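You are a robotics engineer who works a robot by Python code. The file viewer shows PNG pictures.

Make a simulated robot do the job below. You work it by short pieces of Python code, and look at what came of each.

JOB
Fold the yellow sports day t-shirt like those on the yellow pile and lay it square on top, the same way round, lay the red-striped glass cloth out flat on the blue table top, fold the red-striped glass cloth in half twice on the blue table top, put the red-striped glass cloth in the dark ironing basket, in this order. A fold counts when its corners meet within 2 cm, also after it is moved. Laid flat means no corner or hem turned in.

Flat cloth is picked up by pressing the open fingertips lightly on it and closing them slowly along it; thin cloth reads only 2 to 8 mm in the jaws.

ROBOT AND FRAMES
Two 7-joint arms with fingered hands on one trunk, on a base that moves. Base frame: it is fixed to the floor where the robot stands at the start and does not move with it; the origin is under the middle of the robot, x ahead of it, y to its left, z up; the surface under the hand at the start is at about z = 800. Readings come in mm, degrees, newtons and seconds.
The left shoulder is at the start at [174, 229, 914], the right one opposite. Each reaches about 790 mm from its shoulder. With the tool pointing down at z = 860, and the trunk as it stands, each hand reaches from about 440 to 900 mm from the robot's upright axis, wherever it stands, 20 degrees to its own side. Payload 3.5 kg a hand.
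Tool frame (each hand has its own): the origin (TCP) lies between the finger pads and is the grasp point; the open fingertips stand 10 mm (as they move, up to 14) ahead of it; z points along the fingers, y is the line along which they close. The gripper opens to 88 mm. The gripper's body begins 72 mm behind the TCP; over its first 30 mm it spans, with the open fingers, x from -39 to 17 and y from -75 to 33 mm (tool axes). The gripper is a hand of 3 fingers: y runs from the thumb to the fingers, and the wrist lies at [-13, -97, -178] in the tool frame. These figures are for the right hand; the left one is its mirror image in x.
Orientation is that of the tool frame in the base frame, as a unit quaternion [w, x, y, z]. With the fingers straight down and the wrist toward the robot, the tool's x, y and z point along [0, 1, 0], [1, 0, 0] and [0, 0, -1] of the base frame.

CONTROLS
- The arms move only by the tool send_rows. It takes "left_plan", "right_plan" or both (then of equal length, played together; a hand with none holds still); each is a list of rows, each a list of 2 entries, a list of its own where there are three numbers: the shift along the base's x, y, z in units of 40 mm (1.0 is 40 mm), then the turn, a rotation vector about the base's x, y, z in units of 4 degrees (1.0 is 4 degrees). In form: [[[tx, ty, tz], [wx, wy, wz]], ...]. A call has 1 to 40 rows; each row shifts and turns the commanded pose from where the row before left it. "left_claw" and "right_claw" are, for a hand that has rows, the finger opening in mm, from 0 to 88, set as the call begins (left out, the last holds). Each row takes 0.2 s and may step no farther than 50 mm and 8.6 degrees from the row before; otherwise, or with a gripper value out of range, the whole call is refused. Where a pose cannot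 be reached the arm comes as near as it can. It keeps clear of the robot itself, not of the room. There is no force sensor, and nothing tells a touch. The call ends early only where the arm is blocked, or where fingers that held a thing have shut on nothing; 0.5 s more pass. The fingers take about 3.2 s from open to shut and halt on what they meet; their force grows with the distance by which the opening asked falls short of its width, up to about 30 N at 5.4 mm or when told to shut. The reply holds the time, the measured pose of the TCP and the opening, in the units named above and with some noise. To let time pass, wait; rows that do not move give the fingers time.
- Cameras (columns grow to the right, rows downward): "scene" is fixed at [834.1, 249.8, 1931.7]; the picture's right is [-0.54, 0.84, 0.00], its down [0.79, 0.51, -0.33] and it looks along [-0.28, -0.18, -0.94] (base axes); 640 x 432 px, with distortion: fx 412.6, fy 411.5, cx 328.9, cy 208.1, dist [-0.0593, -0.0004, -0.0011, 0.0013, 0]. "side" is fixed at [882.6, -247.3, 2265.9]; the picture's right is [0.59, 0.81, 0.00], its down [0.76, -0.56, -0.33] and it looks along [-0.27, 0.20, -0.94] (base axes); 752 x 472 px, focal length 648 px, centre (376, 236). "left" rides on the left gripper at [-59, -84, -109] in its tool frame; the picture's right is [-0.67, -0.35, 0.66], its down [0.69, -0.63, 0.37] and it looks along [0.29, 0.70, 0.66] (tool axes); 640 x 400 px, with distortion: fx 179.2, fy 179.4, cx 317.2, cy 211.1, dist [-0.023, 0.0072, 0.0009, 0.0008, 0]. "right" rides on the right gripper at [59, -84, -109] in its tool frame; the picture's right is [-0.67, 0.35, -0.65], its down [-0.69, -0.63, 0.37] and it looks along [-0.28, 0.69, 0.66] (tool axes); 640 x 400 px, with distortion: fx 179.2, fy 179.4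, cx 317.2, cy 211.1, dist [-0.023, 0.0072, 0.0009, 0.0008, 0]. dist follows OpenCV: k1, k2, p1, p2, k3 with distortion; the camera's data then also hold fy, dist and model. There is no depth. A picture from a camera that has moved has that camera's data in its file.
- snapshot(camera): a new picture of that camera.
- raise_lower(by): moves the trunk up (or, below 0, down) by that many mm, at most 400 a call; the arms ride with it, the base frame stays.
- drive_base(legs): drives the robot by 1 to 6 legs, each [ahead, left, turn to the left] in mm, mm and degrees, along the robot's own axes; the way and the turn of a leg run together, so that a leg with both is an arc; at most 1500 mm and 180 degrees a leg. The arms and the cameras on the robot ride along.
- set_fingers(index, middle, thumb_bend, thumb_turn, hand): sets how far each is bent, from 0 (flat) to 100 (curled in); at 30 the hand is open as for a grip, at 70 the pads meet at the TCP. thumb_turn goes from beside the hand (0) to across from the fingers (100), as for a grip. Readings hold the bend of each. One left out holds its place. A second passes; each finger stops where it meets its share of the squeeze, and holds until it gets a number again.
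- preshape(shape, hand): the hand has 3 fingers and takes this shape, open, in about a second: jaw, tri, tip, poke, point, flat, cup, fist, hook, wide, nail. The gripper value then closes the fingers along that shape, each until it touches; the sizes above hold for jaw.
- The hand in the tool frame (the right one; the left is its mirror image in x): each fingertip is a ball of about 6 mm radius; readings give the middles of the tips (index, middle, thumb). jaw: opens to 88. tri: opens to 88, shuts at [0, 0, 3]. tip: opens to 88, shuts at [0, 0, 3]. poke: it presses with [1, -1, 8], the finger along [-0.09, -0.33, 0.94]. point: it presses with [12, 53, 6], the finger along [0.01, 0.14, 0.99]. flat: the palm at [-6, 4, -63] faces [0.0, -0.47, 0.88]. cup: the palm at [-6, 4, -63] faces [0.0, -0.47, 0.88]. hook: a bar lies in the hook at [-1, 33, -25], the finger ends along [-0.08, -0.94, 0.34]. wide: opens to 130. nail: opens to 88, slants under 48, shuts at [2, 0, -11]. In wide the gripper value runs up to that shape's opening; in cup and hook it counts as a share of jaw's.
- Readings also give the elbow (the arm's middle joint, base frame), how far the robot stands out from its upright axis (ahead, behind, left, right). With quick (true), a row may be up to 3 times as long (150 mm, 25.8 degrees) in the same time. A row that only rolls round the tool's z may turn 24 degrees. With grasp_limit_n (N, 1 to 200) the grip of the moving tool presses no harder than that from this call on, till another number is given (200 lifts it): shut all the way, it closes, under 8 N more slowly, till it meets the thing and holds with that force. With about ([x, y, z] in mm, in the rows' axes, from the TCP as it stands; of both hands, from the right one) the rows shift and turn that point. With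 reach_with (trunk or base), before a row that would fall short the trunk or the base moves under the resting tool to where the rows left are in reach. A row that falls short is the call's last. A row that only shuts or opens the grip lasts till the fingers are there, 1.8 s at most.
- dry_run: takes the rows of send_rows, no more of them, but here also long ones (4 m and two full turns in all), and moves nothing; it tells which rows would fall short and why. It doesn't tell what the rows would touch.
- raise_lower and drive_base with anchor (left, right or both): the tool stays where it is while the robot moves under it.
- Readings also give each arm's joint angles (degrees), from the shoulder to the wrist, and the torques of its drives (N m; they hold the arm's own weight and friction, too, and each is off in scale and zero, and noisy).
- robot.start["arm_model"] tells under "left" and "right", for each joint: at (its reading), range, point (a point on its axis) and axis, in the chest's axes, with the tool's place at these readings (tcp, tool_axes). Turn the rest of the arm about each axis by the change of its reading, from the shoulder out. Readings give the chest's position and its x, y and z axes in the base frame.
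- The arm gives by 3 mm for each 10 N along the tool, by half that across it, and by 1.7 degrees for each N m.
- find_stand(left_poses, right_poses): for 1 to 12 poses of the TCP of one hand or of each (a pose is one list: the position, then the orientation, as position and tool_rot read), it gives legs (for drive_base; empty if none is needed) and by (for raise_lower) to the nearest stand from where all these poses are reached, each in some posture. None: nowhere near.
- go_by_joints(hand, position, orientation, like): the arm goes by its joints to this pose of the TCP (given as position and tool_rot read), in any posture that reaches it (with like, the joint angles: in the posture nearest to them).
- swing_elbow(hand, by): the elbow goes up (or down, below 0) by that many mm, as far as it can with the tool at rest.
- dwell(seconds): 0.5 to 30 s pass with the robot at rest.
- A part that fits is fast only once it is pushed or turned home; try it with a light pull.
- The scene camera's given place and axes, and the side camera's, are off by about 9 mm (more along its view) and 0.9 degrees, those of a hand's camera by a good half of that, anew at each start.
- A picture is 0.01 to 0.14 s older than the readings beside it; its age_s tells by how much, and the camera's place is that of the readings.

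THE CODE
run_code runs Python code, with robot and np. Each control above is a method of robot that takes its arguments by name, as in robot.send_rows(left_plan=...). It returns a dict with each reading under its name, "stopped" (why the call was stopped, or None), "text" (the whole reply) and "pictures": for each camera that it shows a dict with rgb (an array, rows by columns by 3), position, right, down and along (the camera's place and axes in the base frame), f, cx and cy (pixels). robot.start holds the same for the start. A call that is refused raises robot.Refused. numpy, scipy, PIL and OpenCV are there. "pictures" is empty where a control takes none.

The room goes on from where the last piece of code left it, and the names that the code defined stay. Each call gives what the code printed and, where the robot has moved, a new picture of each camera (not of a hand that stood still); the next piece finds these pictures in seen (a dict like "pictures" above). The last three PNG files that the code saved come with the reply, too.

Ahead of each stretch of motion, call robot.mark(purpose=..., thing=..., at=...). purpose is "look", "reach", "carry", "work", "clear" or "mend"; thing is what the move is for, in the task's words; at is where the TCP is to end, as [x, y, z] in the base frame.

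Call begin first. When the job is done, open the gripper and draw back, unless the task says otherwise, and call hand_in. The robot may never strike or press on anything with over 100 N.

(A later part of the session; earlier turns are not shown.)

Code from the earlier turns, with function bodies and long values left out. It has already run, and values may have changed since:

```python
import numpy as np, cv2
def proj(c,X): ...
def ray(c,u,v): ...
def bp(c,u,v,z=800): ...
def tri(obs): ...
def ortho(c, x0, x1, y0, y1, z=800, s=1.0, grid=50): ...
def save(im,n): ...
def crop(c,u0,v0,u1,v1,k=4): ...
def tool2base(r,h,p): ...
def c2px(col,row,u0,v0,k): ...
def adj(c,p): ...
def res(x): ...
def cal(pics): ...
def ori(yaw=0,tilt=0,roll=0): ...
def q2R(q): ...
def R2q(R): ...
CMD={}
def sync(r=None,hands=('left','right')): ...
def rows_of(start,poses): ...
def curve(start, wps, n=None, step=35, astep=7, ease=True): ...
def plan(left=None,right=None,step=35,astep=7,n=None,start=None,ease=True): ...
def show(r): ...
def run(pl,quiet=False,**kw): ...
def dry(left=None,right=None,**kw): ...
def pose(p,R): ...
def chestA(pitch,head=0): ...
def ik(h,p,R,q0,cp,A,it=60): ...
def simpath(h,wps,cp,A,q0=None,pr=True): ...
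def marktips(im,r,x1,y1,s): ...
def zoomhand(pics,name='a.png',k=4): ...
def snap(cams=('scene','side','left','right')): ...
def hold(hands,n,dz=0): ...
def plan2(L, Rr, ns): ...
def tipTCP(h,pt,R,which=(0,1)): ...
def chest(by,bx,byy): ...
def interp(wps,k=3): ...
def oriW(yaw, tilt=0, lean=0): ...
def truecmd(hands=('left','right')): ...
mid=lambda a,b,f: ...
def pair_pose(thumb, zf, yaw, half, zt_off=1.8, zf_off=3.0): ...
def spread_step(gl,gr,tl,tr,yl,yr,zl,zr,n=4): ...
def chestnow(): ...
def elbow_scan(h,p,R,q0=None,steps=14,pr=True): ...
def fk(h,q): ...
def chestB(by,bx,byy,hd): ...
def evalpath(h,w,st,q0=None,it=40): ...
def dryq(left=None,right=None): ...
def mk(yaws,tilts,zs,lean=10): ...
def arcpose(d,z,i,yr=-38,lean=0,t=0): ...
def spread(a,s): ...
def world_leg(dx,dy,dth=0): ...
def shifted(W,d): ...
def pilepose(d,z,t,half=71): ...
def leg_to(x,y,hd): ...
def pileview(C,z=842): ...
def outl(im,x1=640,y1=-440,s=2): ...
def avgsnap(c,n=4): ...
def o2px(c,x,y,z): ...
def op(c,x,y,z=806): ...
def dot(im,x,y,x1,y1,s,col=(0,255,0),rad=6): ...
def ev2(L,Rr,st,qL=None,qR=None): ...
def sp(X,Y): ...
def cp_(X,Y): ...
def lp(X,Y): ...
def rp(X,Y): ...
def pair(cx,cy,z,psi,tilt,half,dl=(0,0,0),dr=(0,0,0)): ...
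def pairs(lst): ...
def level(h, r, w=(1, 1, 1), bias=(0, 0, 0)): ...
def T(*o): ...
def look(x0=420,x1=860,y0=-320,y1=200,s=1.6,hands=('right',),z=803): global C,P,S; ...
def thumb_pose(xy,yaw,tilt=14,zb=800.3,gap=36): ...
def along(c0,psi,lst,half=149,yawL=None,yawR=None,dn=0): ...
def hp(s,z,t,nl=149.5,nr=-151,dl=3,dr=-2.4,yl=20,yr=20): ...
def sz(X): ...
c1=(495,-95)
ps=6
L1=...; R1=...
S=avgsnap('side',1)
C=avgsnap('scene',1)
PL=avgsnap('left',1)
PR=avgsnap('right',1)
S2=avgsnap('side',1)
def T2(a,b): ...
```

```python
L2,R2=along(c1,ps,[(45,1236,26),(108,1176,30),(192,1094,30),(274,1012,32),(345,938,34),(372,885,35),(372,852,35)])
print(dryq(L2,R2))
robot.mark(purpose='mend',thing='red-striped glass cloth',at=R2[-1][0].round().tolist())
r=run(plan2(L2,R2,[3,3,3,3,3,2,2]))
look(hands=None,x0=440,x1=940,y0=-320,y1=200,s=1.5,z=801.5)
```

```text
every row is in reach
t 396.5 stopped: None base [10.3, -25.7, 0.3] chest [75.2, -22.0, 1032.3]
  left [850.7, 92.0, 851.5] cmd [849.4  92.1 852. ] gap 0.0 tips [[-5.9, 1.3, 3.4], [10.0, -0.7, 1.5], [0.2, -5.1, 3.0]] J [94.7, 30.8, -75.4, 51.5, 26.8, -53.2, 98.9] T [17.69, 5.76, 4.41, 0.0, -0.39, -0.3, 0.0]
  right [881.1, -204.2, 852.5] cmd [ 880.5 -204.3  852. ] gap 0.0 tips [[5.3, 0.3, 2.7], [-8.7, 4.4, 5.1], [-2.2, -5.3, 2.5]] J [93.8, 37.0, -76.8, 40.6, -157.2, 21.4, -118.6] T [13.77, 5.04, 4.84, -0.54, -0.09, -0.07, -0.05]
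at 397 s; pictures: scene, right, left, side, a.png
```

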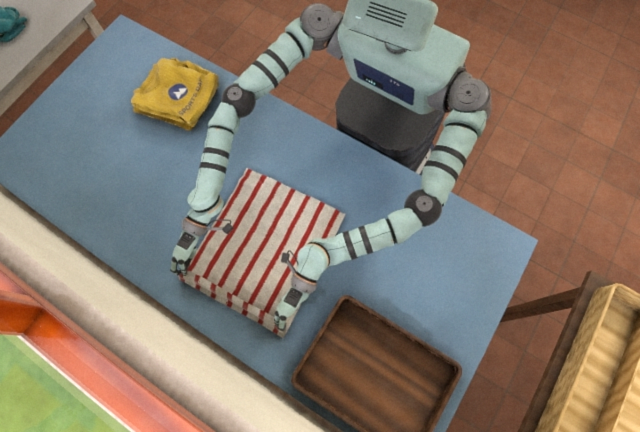

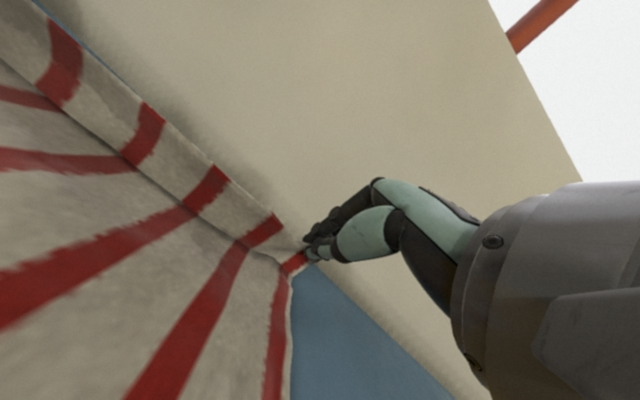

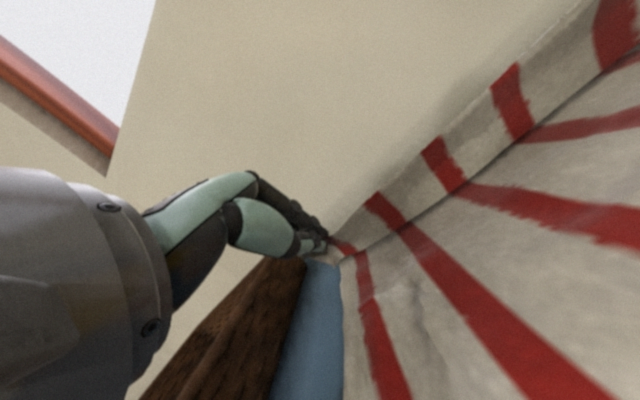

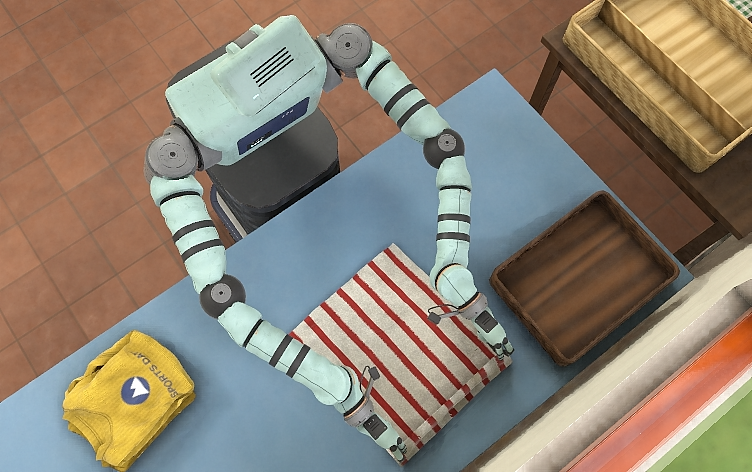

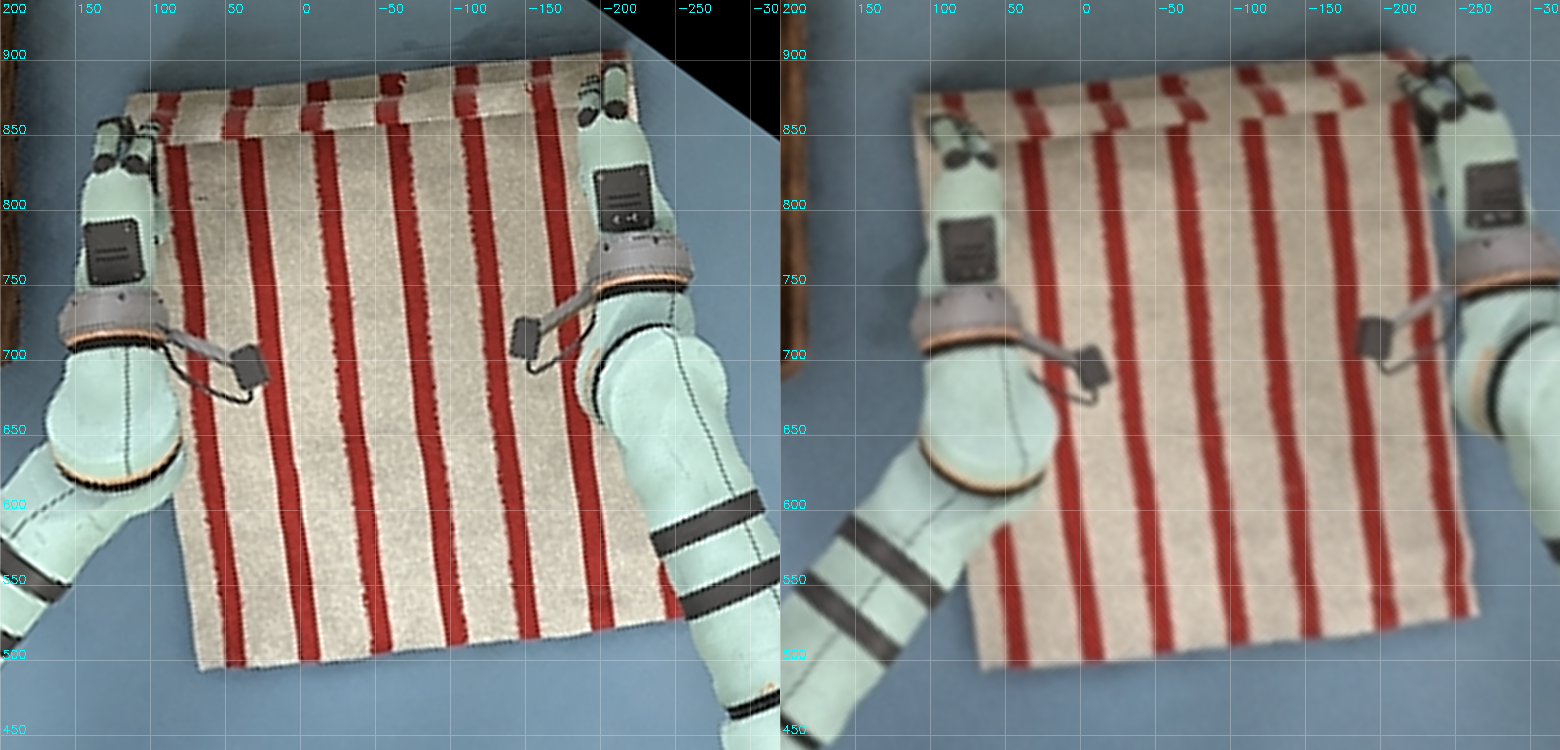

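```python
BL=np.array([493.3,67,0]); BR=np.array([530,-265,0])
def edgept(B,ang,s,inw):
    e=np.array([np.cos(np.radians(ang)),np.sin(np.radians(ang)),0]); m=np.array([-e[1],e[0],0]); return B+s*e+inw*m
mL=edgept(BL,7.5,247.5,-19); mR=edgept(BR,7.5,243.5,19); print(mL,mR)
pl0,Rl0=CMD['left']; pr0,Rr0=CMD['right']
WL=[(pl0,Rl0),(pl0+[-8,0,24],ori(6,32)),(mL+[40,5,872],ori(6,14)),(mL+[0,0,832],ori(6,0))]
WR=[(pr0,Rr0),(pr0+[-8,0,24],ori(6,32)),(mR+[40,5,872],ori(6,14,-3)),(mR+[0,0,832],ori(6,0,-5))]
print(dryq(WL,WR))
robot.mark(purpose='reach',thing='red-striped glass cloth',at=WR[-1][0].round().tolist())
r=run(plan2(WL,WR,[4,2,3,3]),left_claw=36,right_claw=36)
look(hands=None,x0=440,x1=940,y0=-320,y1=200,s=1.5,z=801.5)
PL=avgsnap('left',4); PR=avgsnap('right',4)
save(np.hstack([ortho(PL,640,900,-30,170,z=801.5,s=4,grid=10),ortho(PR,670,930,-300,-100,z=801.5,s=4,grid=10)]),'b.png')
```

```text
[741.16260084  80.46778021   0.        ] [ 768.93682609 -214.37941983    0.        ]
every row is in reach
t 400.2 stopped: None base [10.3, -25.7, 0.3] chest [74.6, -22.0, 1033.0]
  left [741.8, 80.3, 831.7] cmd [741.2  80.5 832. ] gap 37.0 tips [[-4.3, 23.6, 3.4], [9.5, 24.3, 2.6], [0.0, -24.9, 2.2]] J [96.4, 37.8, -68.7, 66.3, 77.0, -81.7, 83.6] T [17.38, 4.21, 5.28, 0.2, -0.25, 0.09, 0.0]
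  right [766.6, -214.9, 832.3] cmd [ 768.9 -214.4  832. ] gap 35.5 tips [[5.1, 23.7, 2.9], [-9.0, 24.3, 2.5], [-0.4, -24.5, 2.7]] J [106.6, 48.4, -94.4, 62.3, -116.6, 56.1, -155.3] T [13.15, 3.12, 6.4, -1.52, -0.07, -0.28, -0.04]
at 400 s; pictures: scene, right, left, side, a.png, b.png
```

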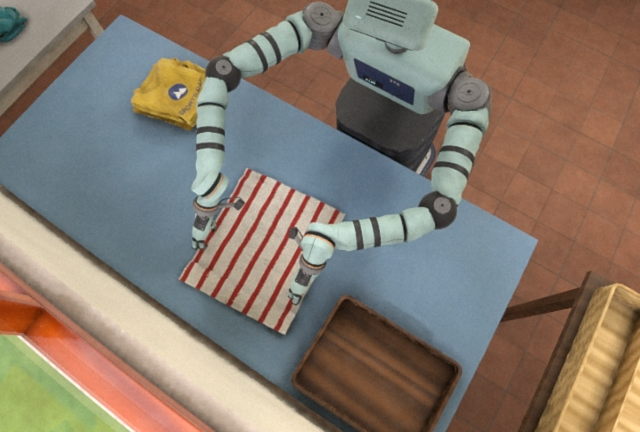

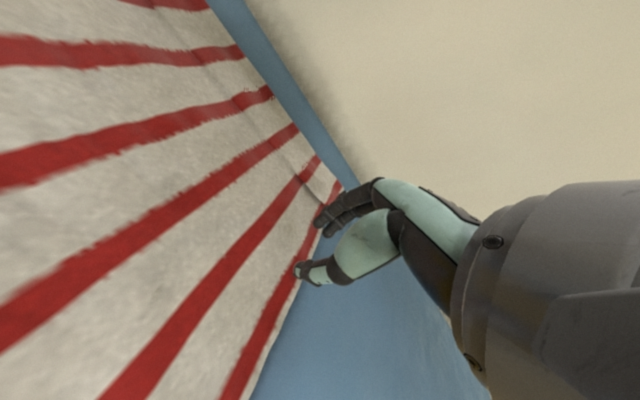

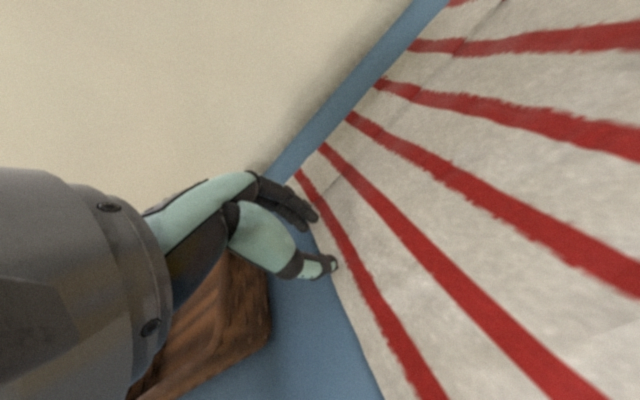

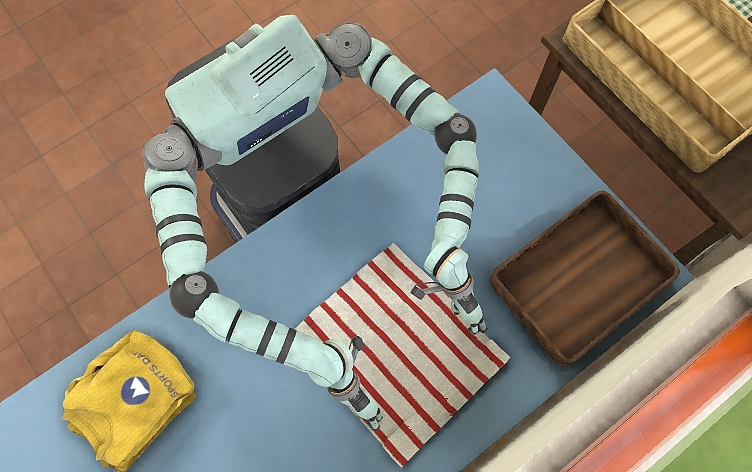

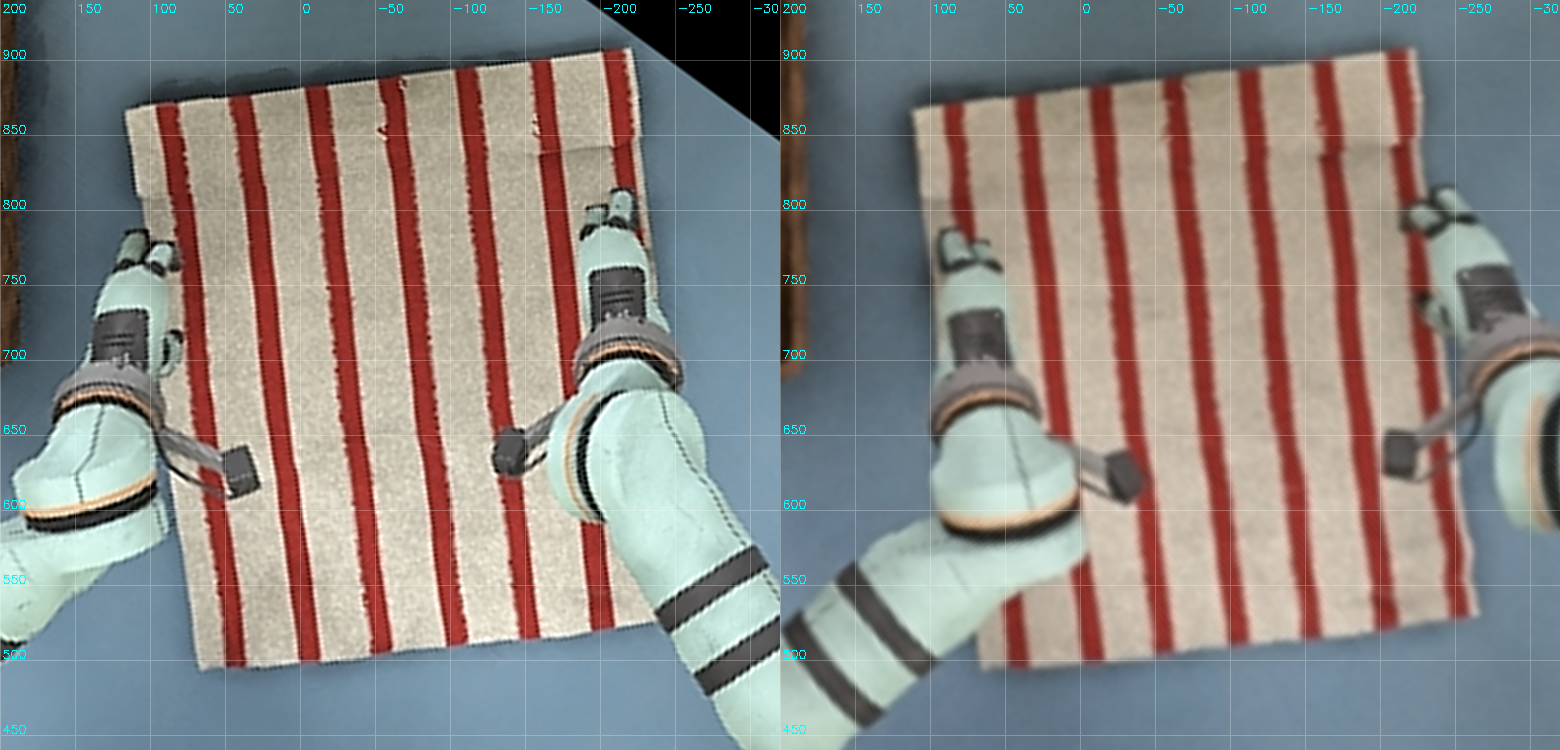

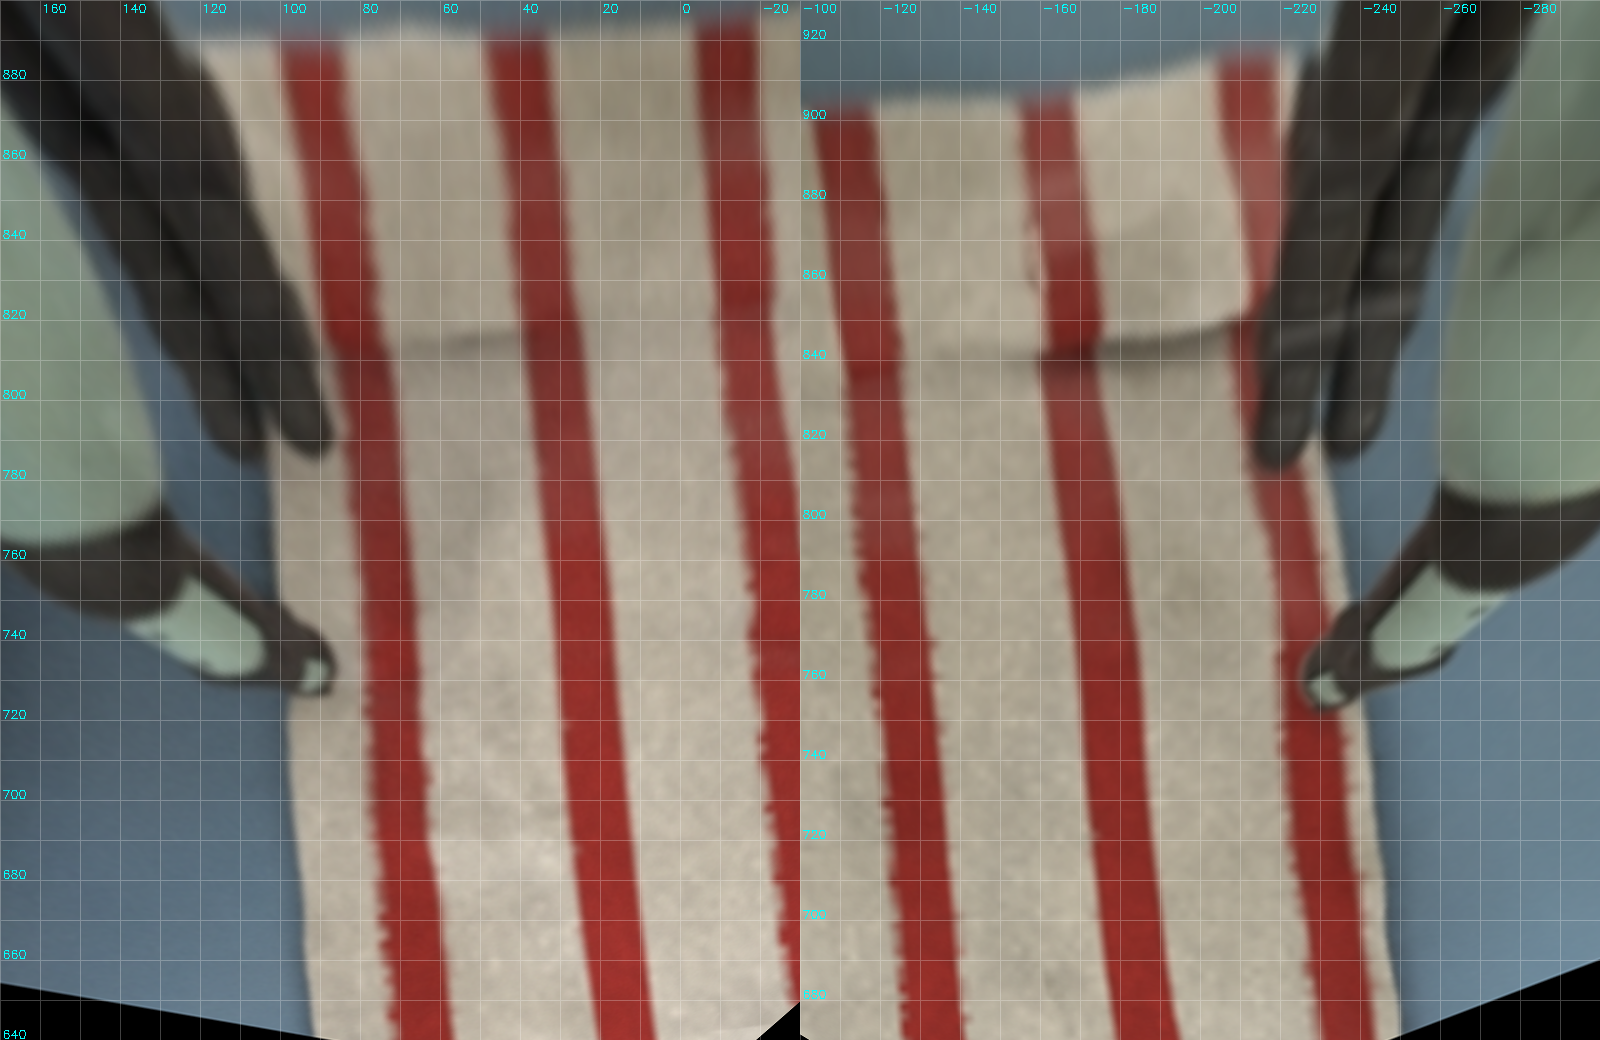

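```python
S0,C0=S,C
pL=np.array([741.7,80.5,808.4]); pR=np.array([769.2,-217.3,808.3])
r=run(plan2([(pL+[0,0,6],ori(6,0)),(pL,ori(6,0))],[(pR+[0,0,6],ori(6,0,-5)),(pR,ori(6,0,-5))],[2,2]))
S0=avgsnap('side',5); C0=avgsnap('scene',5); PL0=avgsnap('left',3); PR0=avgsnap('right',3)
for h in ('left','right'):
    R=q2R(r[h+'_tool_rot']); print(h,(np.array(r[h+'_position'])+R.apply(np.array(r[h+'_fingertips']))).round(1).tolist())
```

```text
t 401.4 stopped: None base [10.3, -25.7, 0.3] chest [73.0, -21.8, 1033.4]
  left [742.4, 80.9, 810.6] cmd [741.7  80.5 808.4] gap 37.0 tips [[-4.3, 23.6, 3.4], [9.5, 24.3, 2.6], [0.4, -23.8, 2.4]] J [94.4, 36.5, -69.2, 64.8, 74.4, -79.1, 83.1] T [13.67, 3.45, 3.93, 0.28, 0.12, -0.03, -0.04]
  right [766.7, -217.0, 810.5] cmd [ 769.2 -217.3  808.3] gap 35.5 tips [[5.1, 23.7, 2.9], [-9.0, 24.3, 2.5], [-0.2, -24.1, 3.4]] J [104.2, 47.3, -94.5, 61.0, -117.4, 53.6, -154.0] T [10.55, 2.79, 4.31, -0.95, 0.15, 0.18, -0.09]
left [[766.3, 79.0, 807.3], [765.6, 92.8, 808.1], [718.7, 78.8, 808.1]]
right [[789.7, -209.6, 807.3], [791.9, -223.5, 808.9], [742.8, -220.1, 807.0]]
at 401 s; pictures: scene, right, left, side
```

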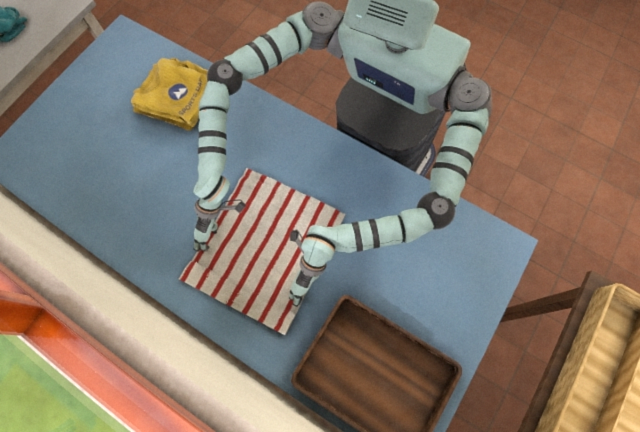

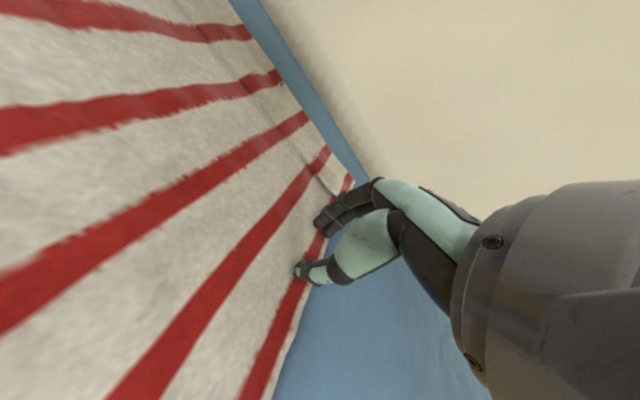

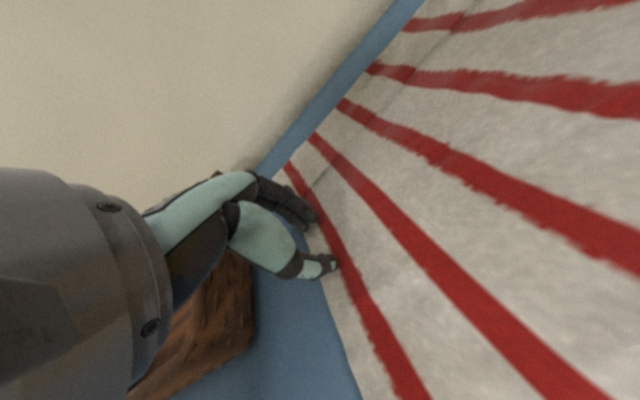

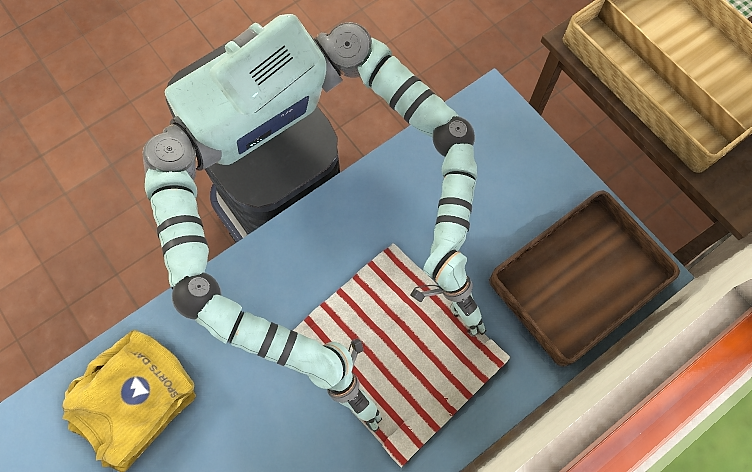

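```python
save(np.hstack([crop(PL,250,120,390,240,6),crop(PR,250,120,390,240,6)]),'a.png')
save(np.hstack([np.vstack([ortho(c,780,920,50,150,z=804,s=4,grid=10),ortho(c,470,610,10,110,z=801.5,s=4,grid=10)]) for c in (S0,C0)]+[np.vstack([ortho(c,800,940,-260,-160,z=804,s=4,grid=10),ortho(c,500,640,-290,-190,z=801.5,s=4,grid=10)]) for c in (S0,C0)]),'b.png')
truecmd()
```

```text
left true cmd [742.2  80.  808.1] mine [741.7  80.5 808.4]
right true cmd [ 768.9 -217.2  808.1] mine [ 769.2 -217.3  808.3]
at 401 s; pictures: scene, side, a.png, b.png
```

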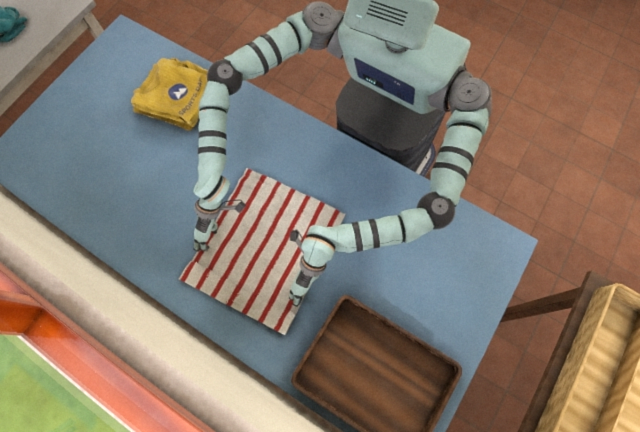

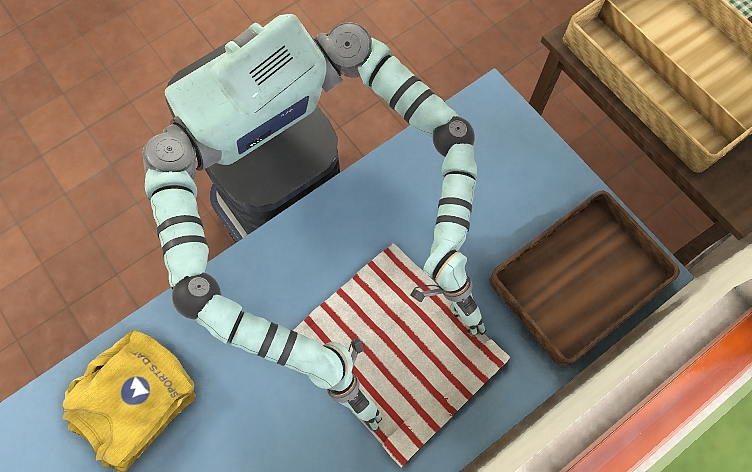

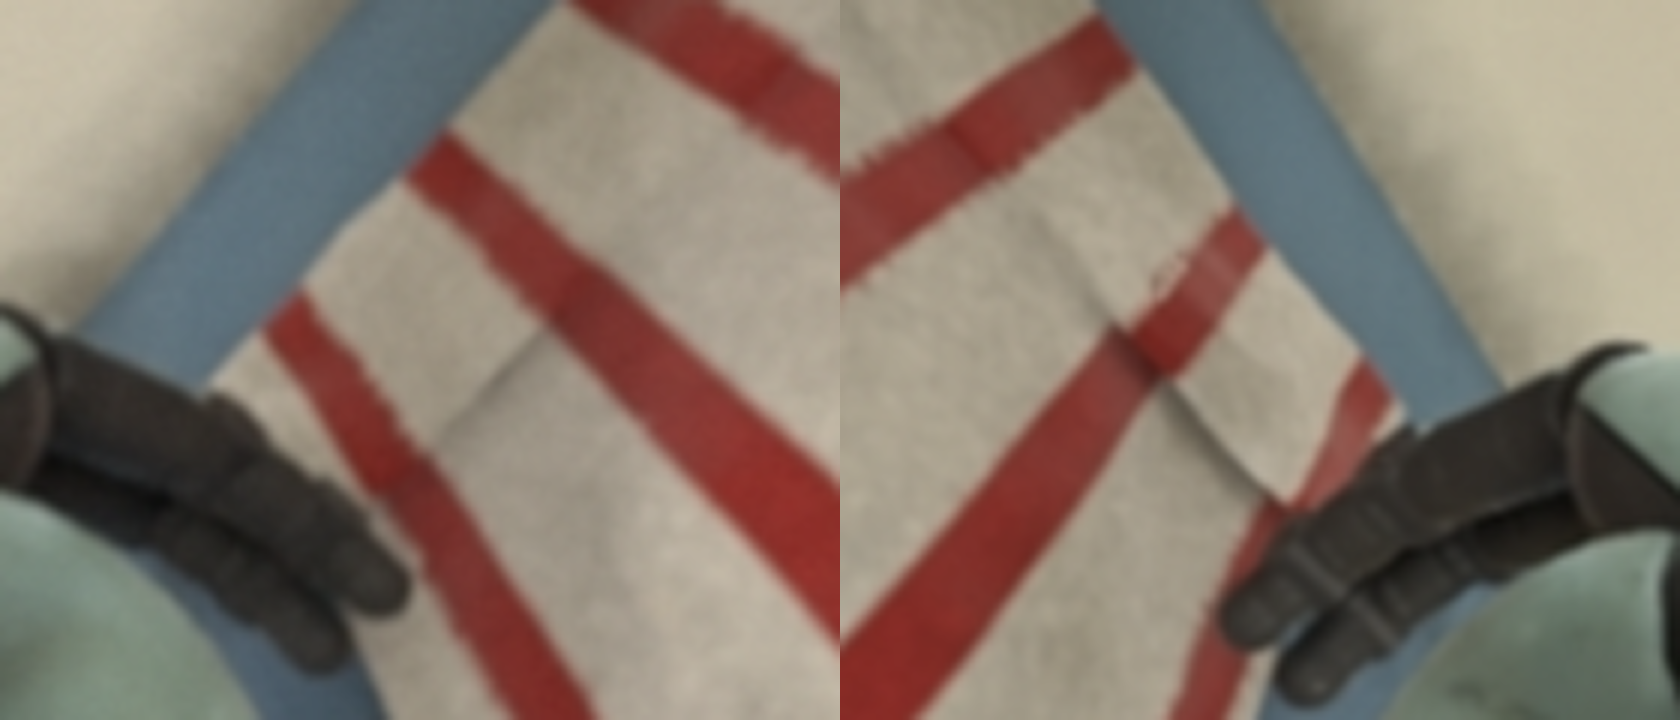

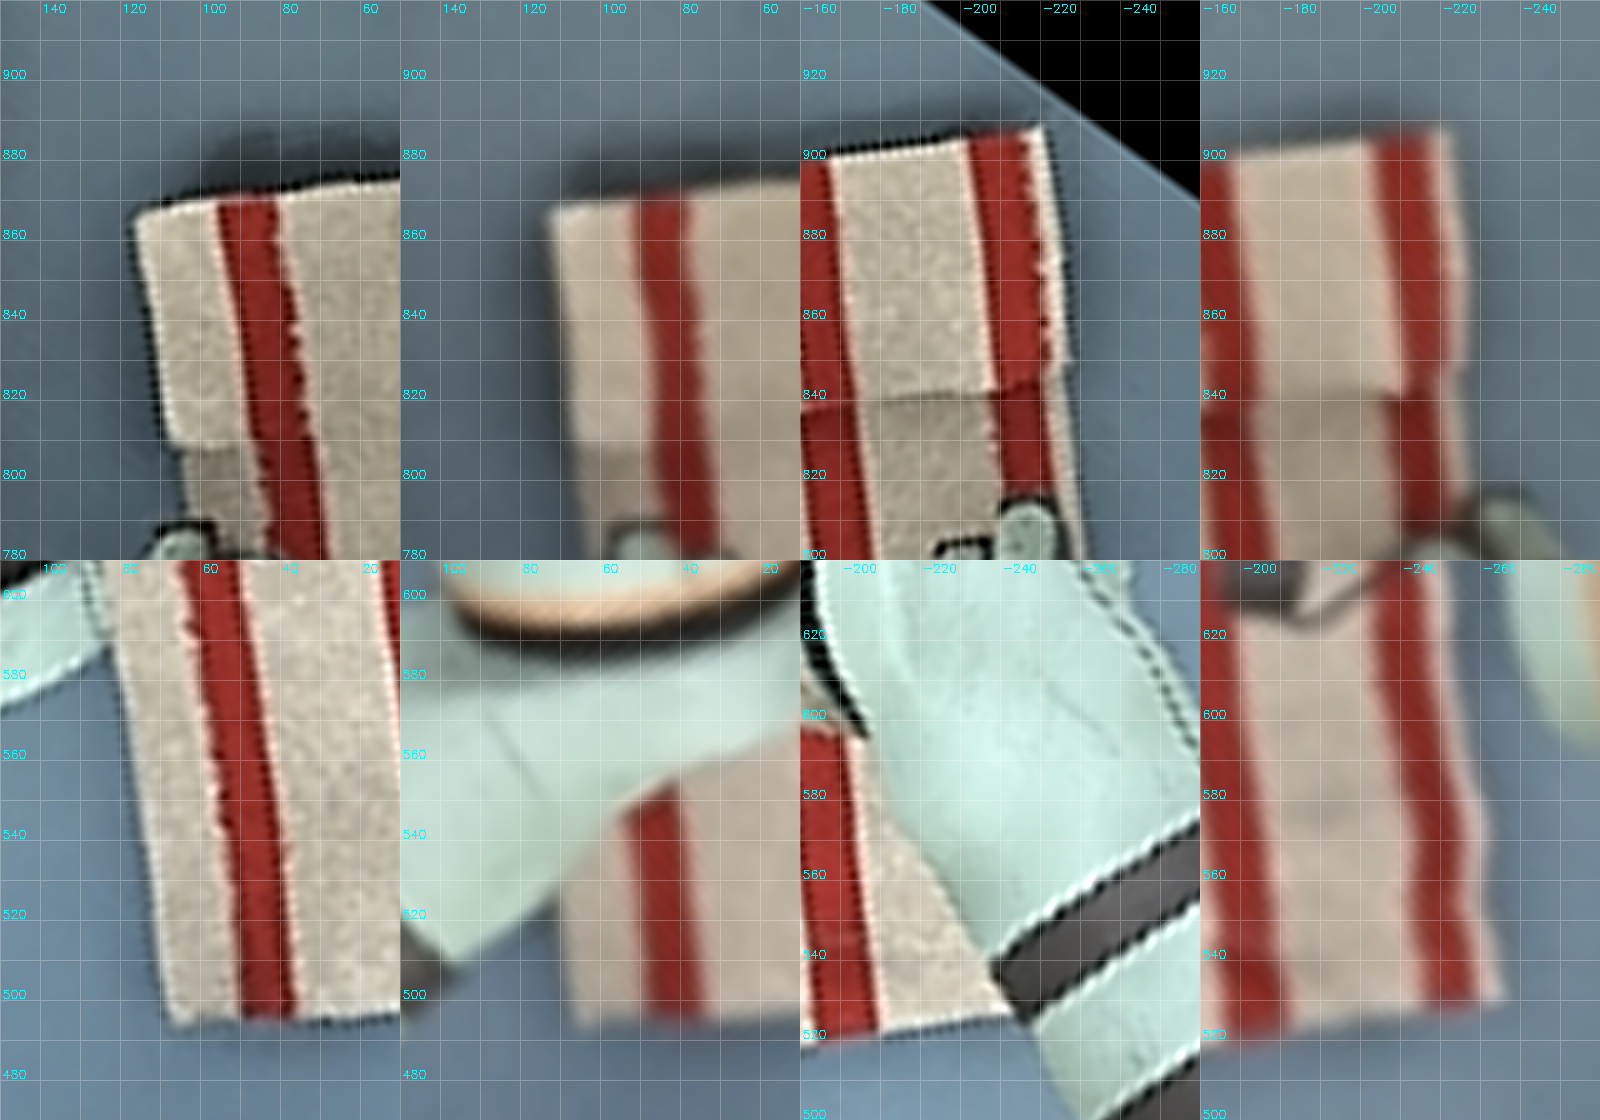

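```python
pL2=CMD['left'][0]+[-1.0,0,0]; pL2[2]=808.3; pR2=CMD['right'][0]+[3.4,0.4,0]; pR2[2]=808.2
RL,RR=CMD['left'][1],CMD['right'][1]
pl={'left':[(CMD['left'][0]+[0,0,6],RL),(pL2+[0,0,7],RL),(pL2+[0,0,4],RL),(pL2,RL)],'right':[(CMD['right'][0]+[0,0,6],RR),(pR2+[0,0,7],RR),(pR2+[0,0,4],RR),(pR2,RR)]}
r=run(pl)
for h in ('left','right'):
    R=q2R(r[h+'_tool_rot']); print(h,(np.array(r[h+'_position'])+R.apply(np.array(r[h+'_fingertips']))).round(1).tolist())
r=run(hold(('left','right'),8),left_claw=0,right_claw=0)
S=avgsnap('side',5); C=avgsnap('scene',5); PL=avgsnap('left',3); PR=avgsnap('right',3)
save(np.hstack([ortho(S,440,940,-320,200,z=802,s=1.5),ortho(C,440,940,-320,200,z=802,s=1.5)]),'a.png')
save(np.hstack([np.vstack([ortho(c,780,920,50,150,z=804,s=4,grid=10),ortho(c,470,610,10,110,z=801.5,s=4,grid=10)]) for c in (S,C)]+[np.vstack([ortho(c,800,940,-260,-160,z=804,s=4,grid=10),ortho(c,500,640,-290,-190,z=801.5,s=4,grid=10)]) for c in (S,C)]),'b.png')
```

```text
t 402.5 stopped: None base [10.3, -25.7, 0.3] chest [73.4, -21.9, 1033.2]
  left [741.8, 80.9, 810.5] cmd [741.2  80.  808.3] gap 36.3 tips [[-4.3, 23.6, 3.4], [9.5, 24.3, 2.6], [0.4, -23.8, 2.4]] J [94.3, 36.7, -69.0, 65.2, 74.4, -79.4, 83.3] T [15.08, 3.69, 4.23, 0.13, 0.09, -0.11, -0.03]
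  right [771.0, -217.3, 810.5] cmd [ 772.3 -216.8  808.2] gap 35.1 tips [[5.1, 23.7, 2.9], [-9.0, 24.3, 2.5], [-0.2, -24.1, 3.4]] J [104.1, 46.5, -94.2, 59.2, -116.5, 53.5, -155.4] T [11.36, 2.74, 4.88, -1.02, 0.13, 0.06, -0.08]
left [[765.7, 79.1, 807.2], [765.0, 92.9, 807.9], [718.1, 78.8, 808.0]]
right [[794.0, -209.9, 807.3], [796.2, -223.8, 808.9], [747.1, -220.4, 807.0]]
t 406.3 stopped: None base [10.3, -25.7, 0.3] chest [72.7, -21.8, 1033.1]
  left [741.1, 81.2, 811.0] cmd [741.2  80.  808.3] gap 0.0 tips [[-5.8, 1.7, 2.9], [9.9, -0.7, 1.9], [-1.1, -7.4, 2.3]] J [94.3, 36.7, -69.0, 65.2, 74.4, -79.5, 83.3] T [14.08, 3.67, 3.86, 0.47, 0.05, 0.0, 0.01]
  right [770.3, -216.7, 811.0] cmd [ 772.3 -216.8  808.2] gap 0.0 tips [[5.4, 3.3, 4.1], [-9.0, 0.7, 4.2], [0.1, -6.1, 3.9]] J [104.1, 46.4, -94.2, 59.1, -116.5, 53.6, -155.4] T [11.13, 3.0, 4.28, -1.07, -0.05, -0.02, -0.01]
at 406 s; pictures: scene, right, left, side, a.png, b.png
```

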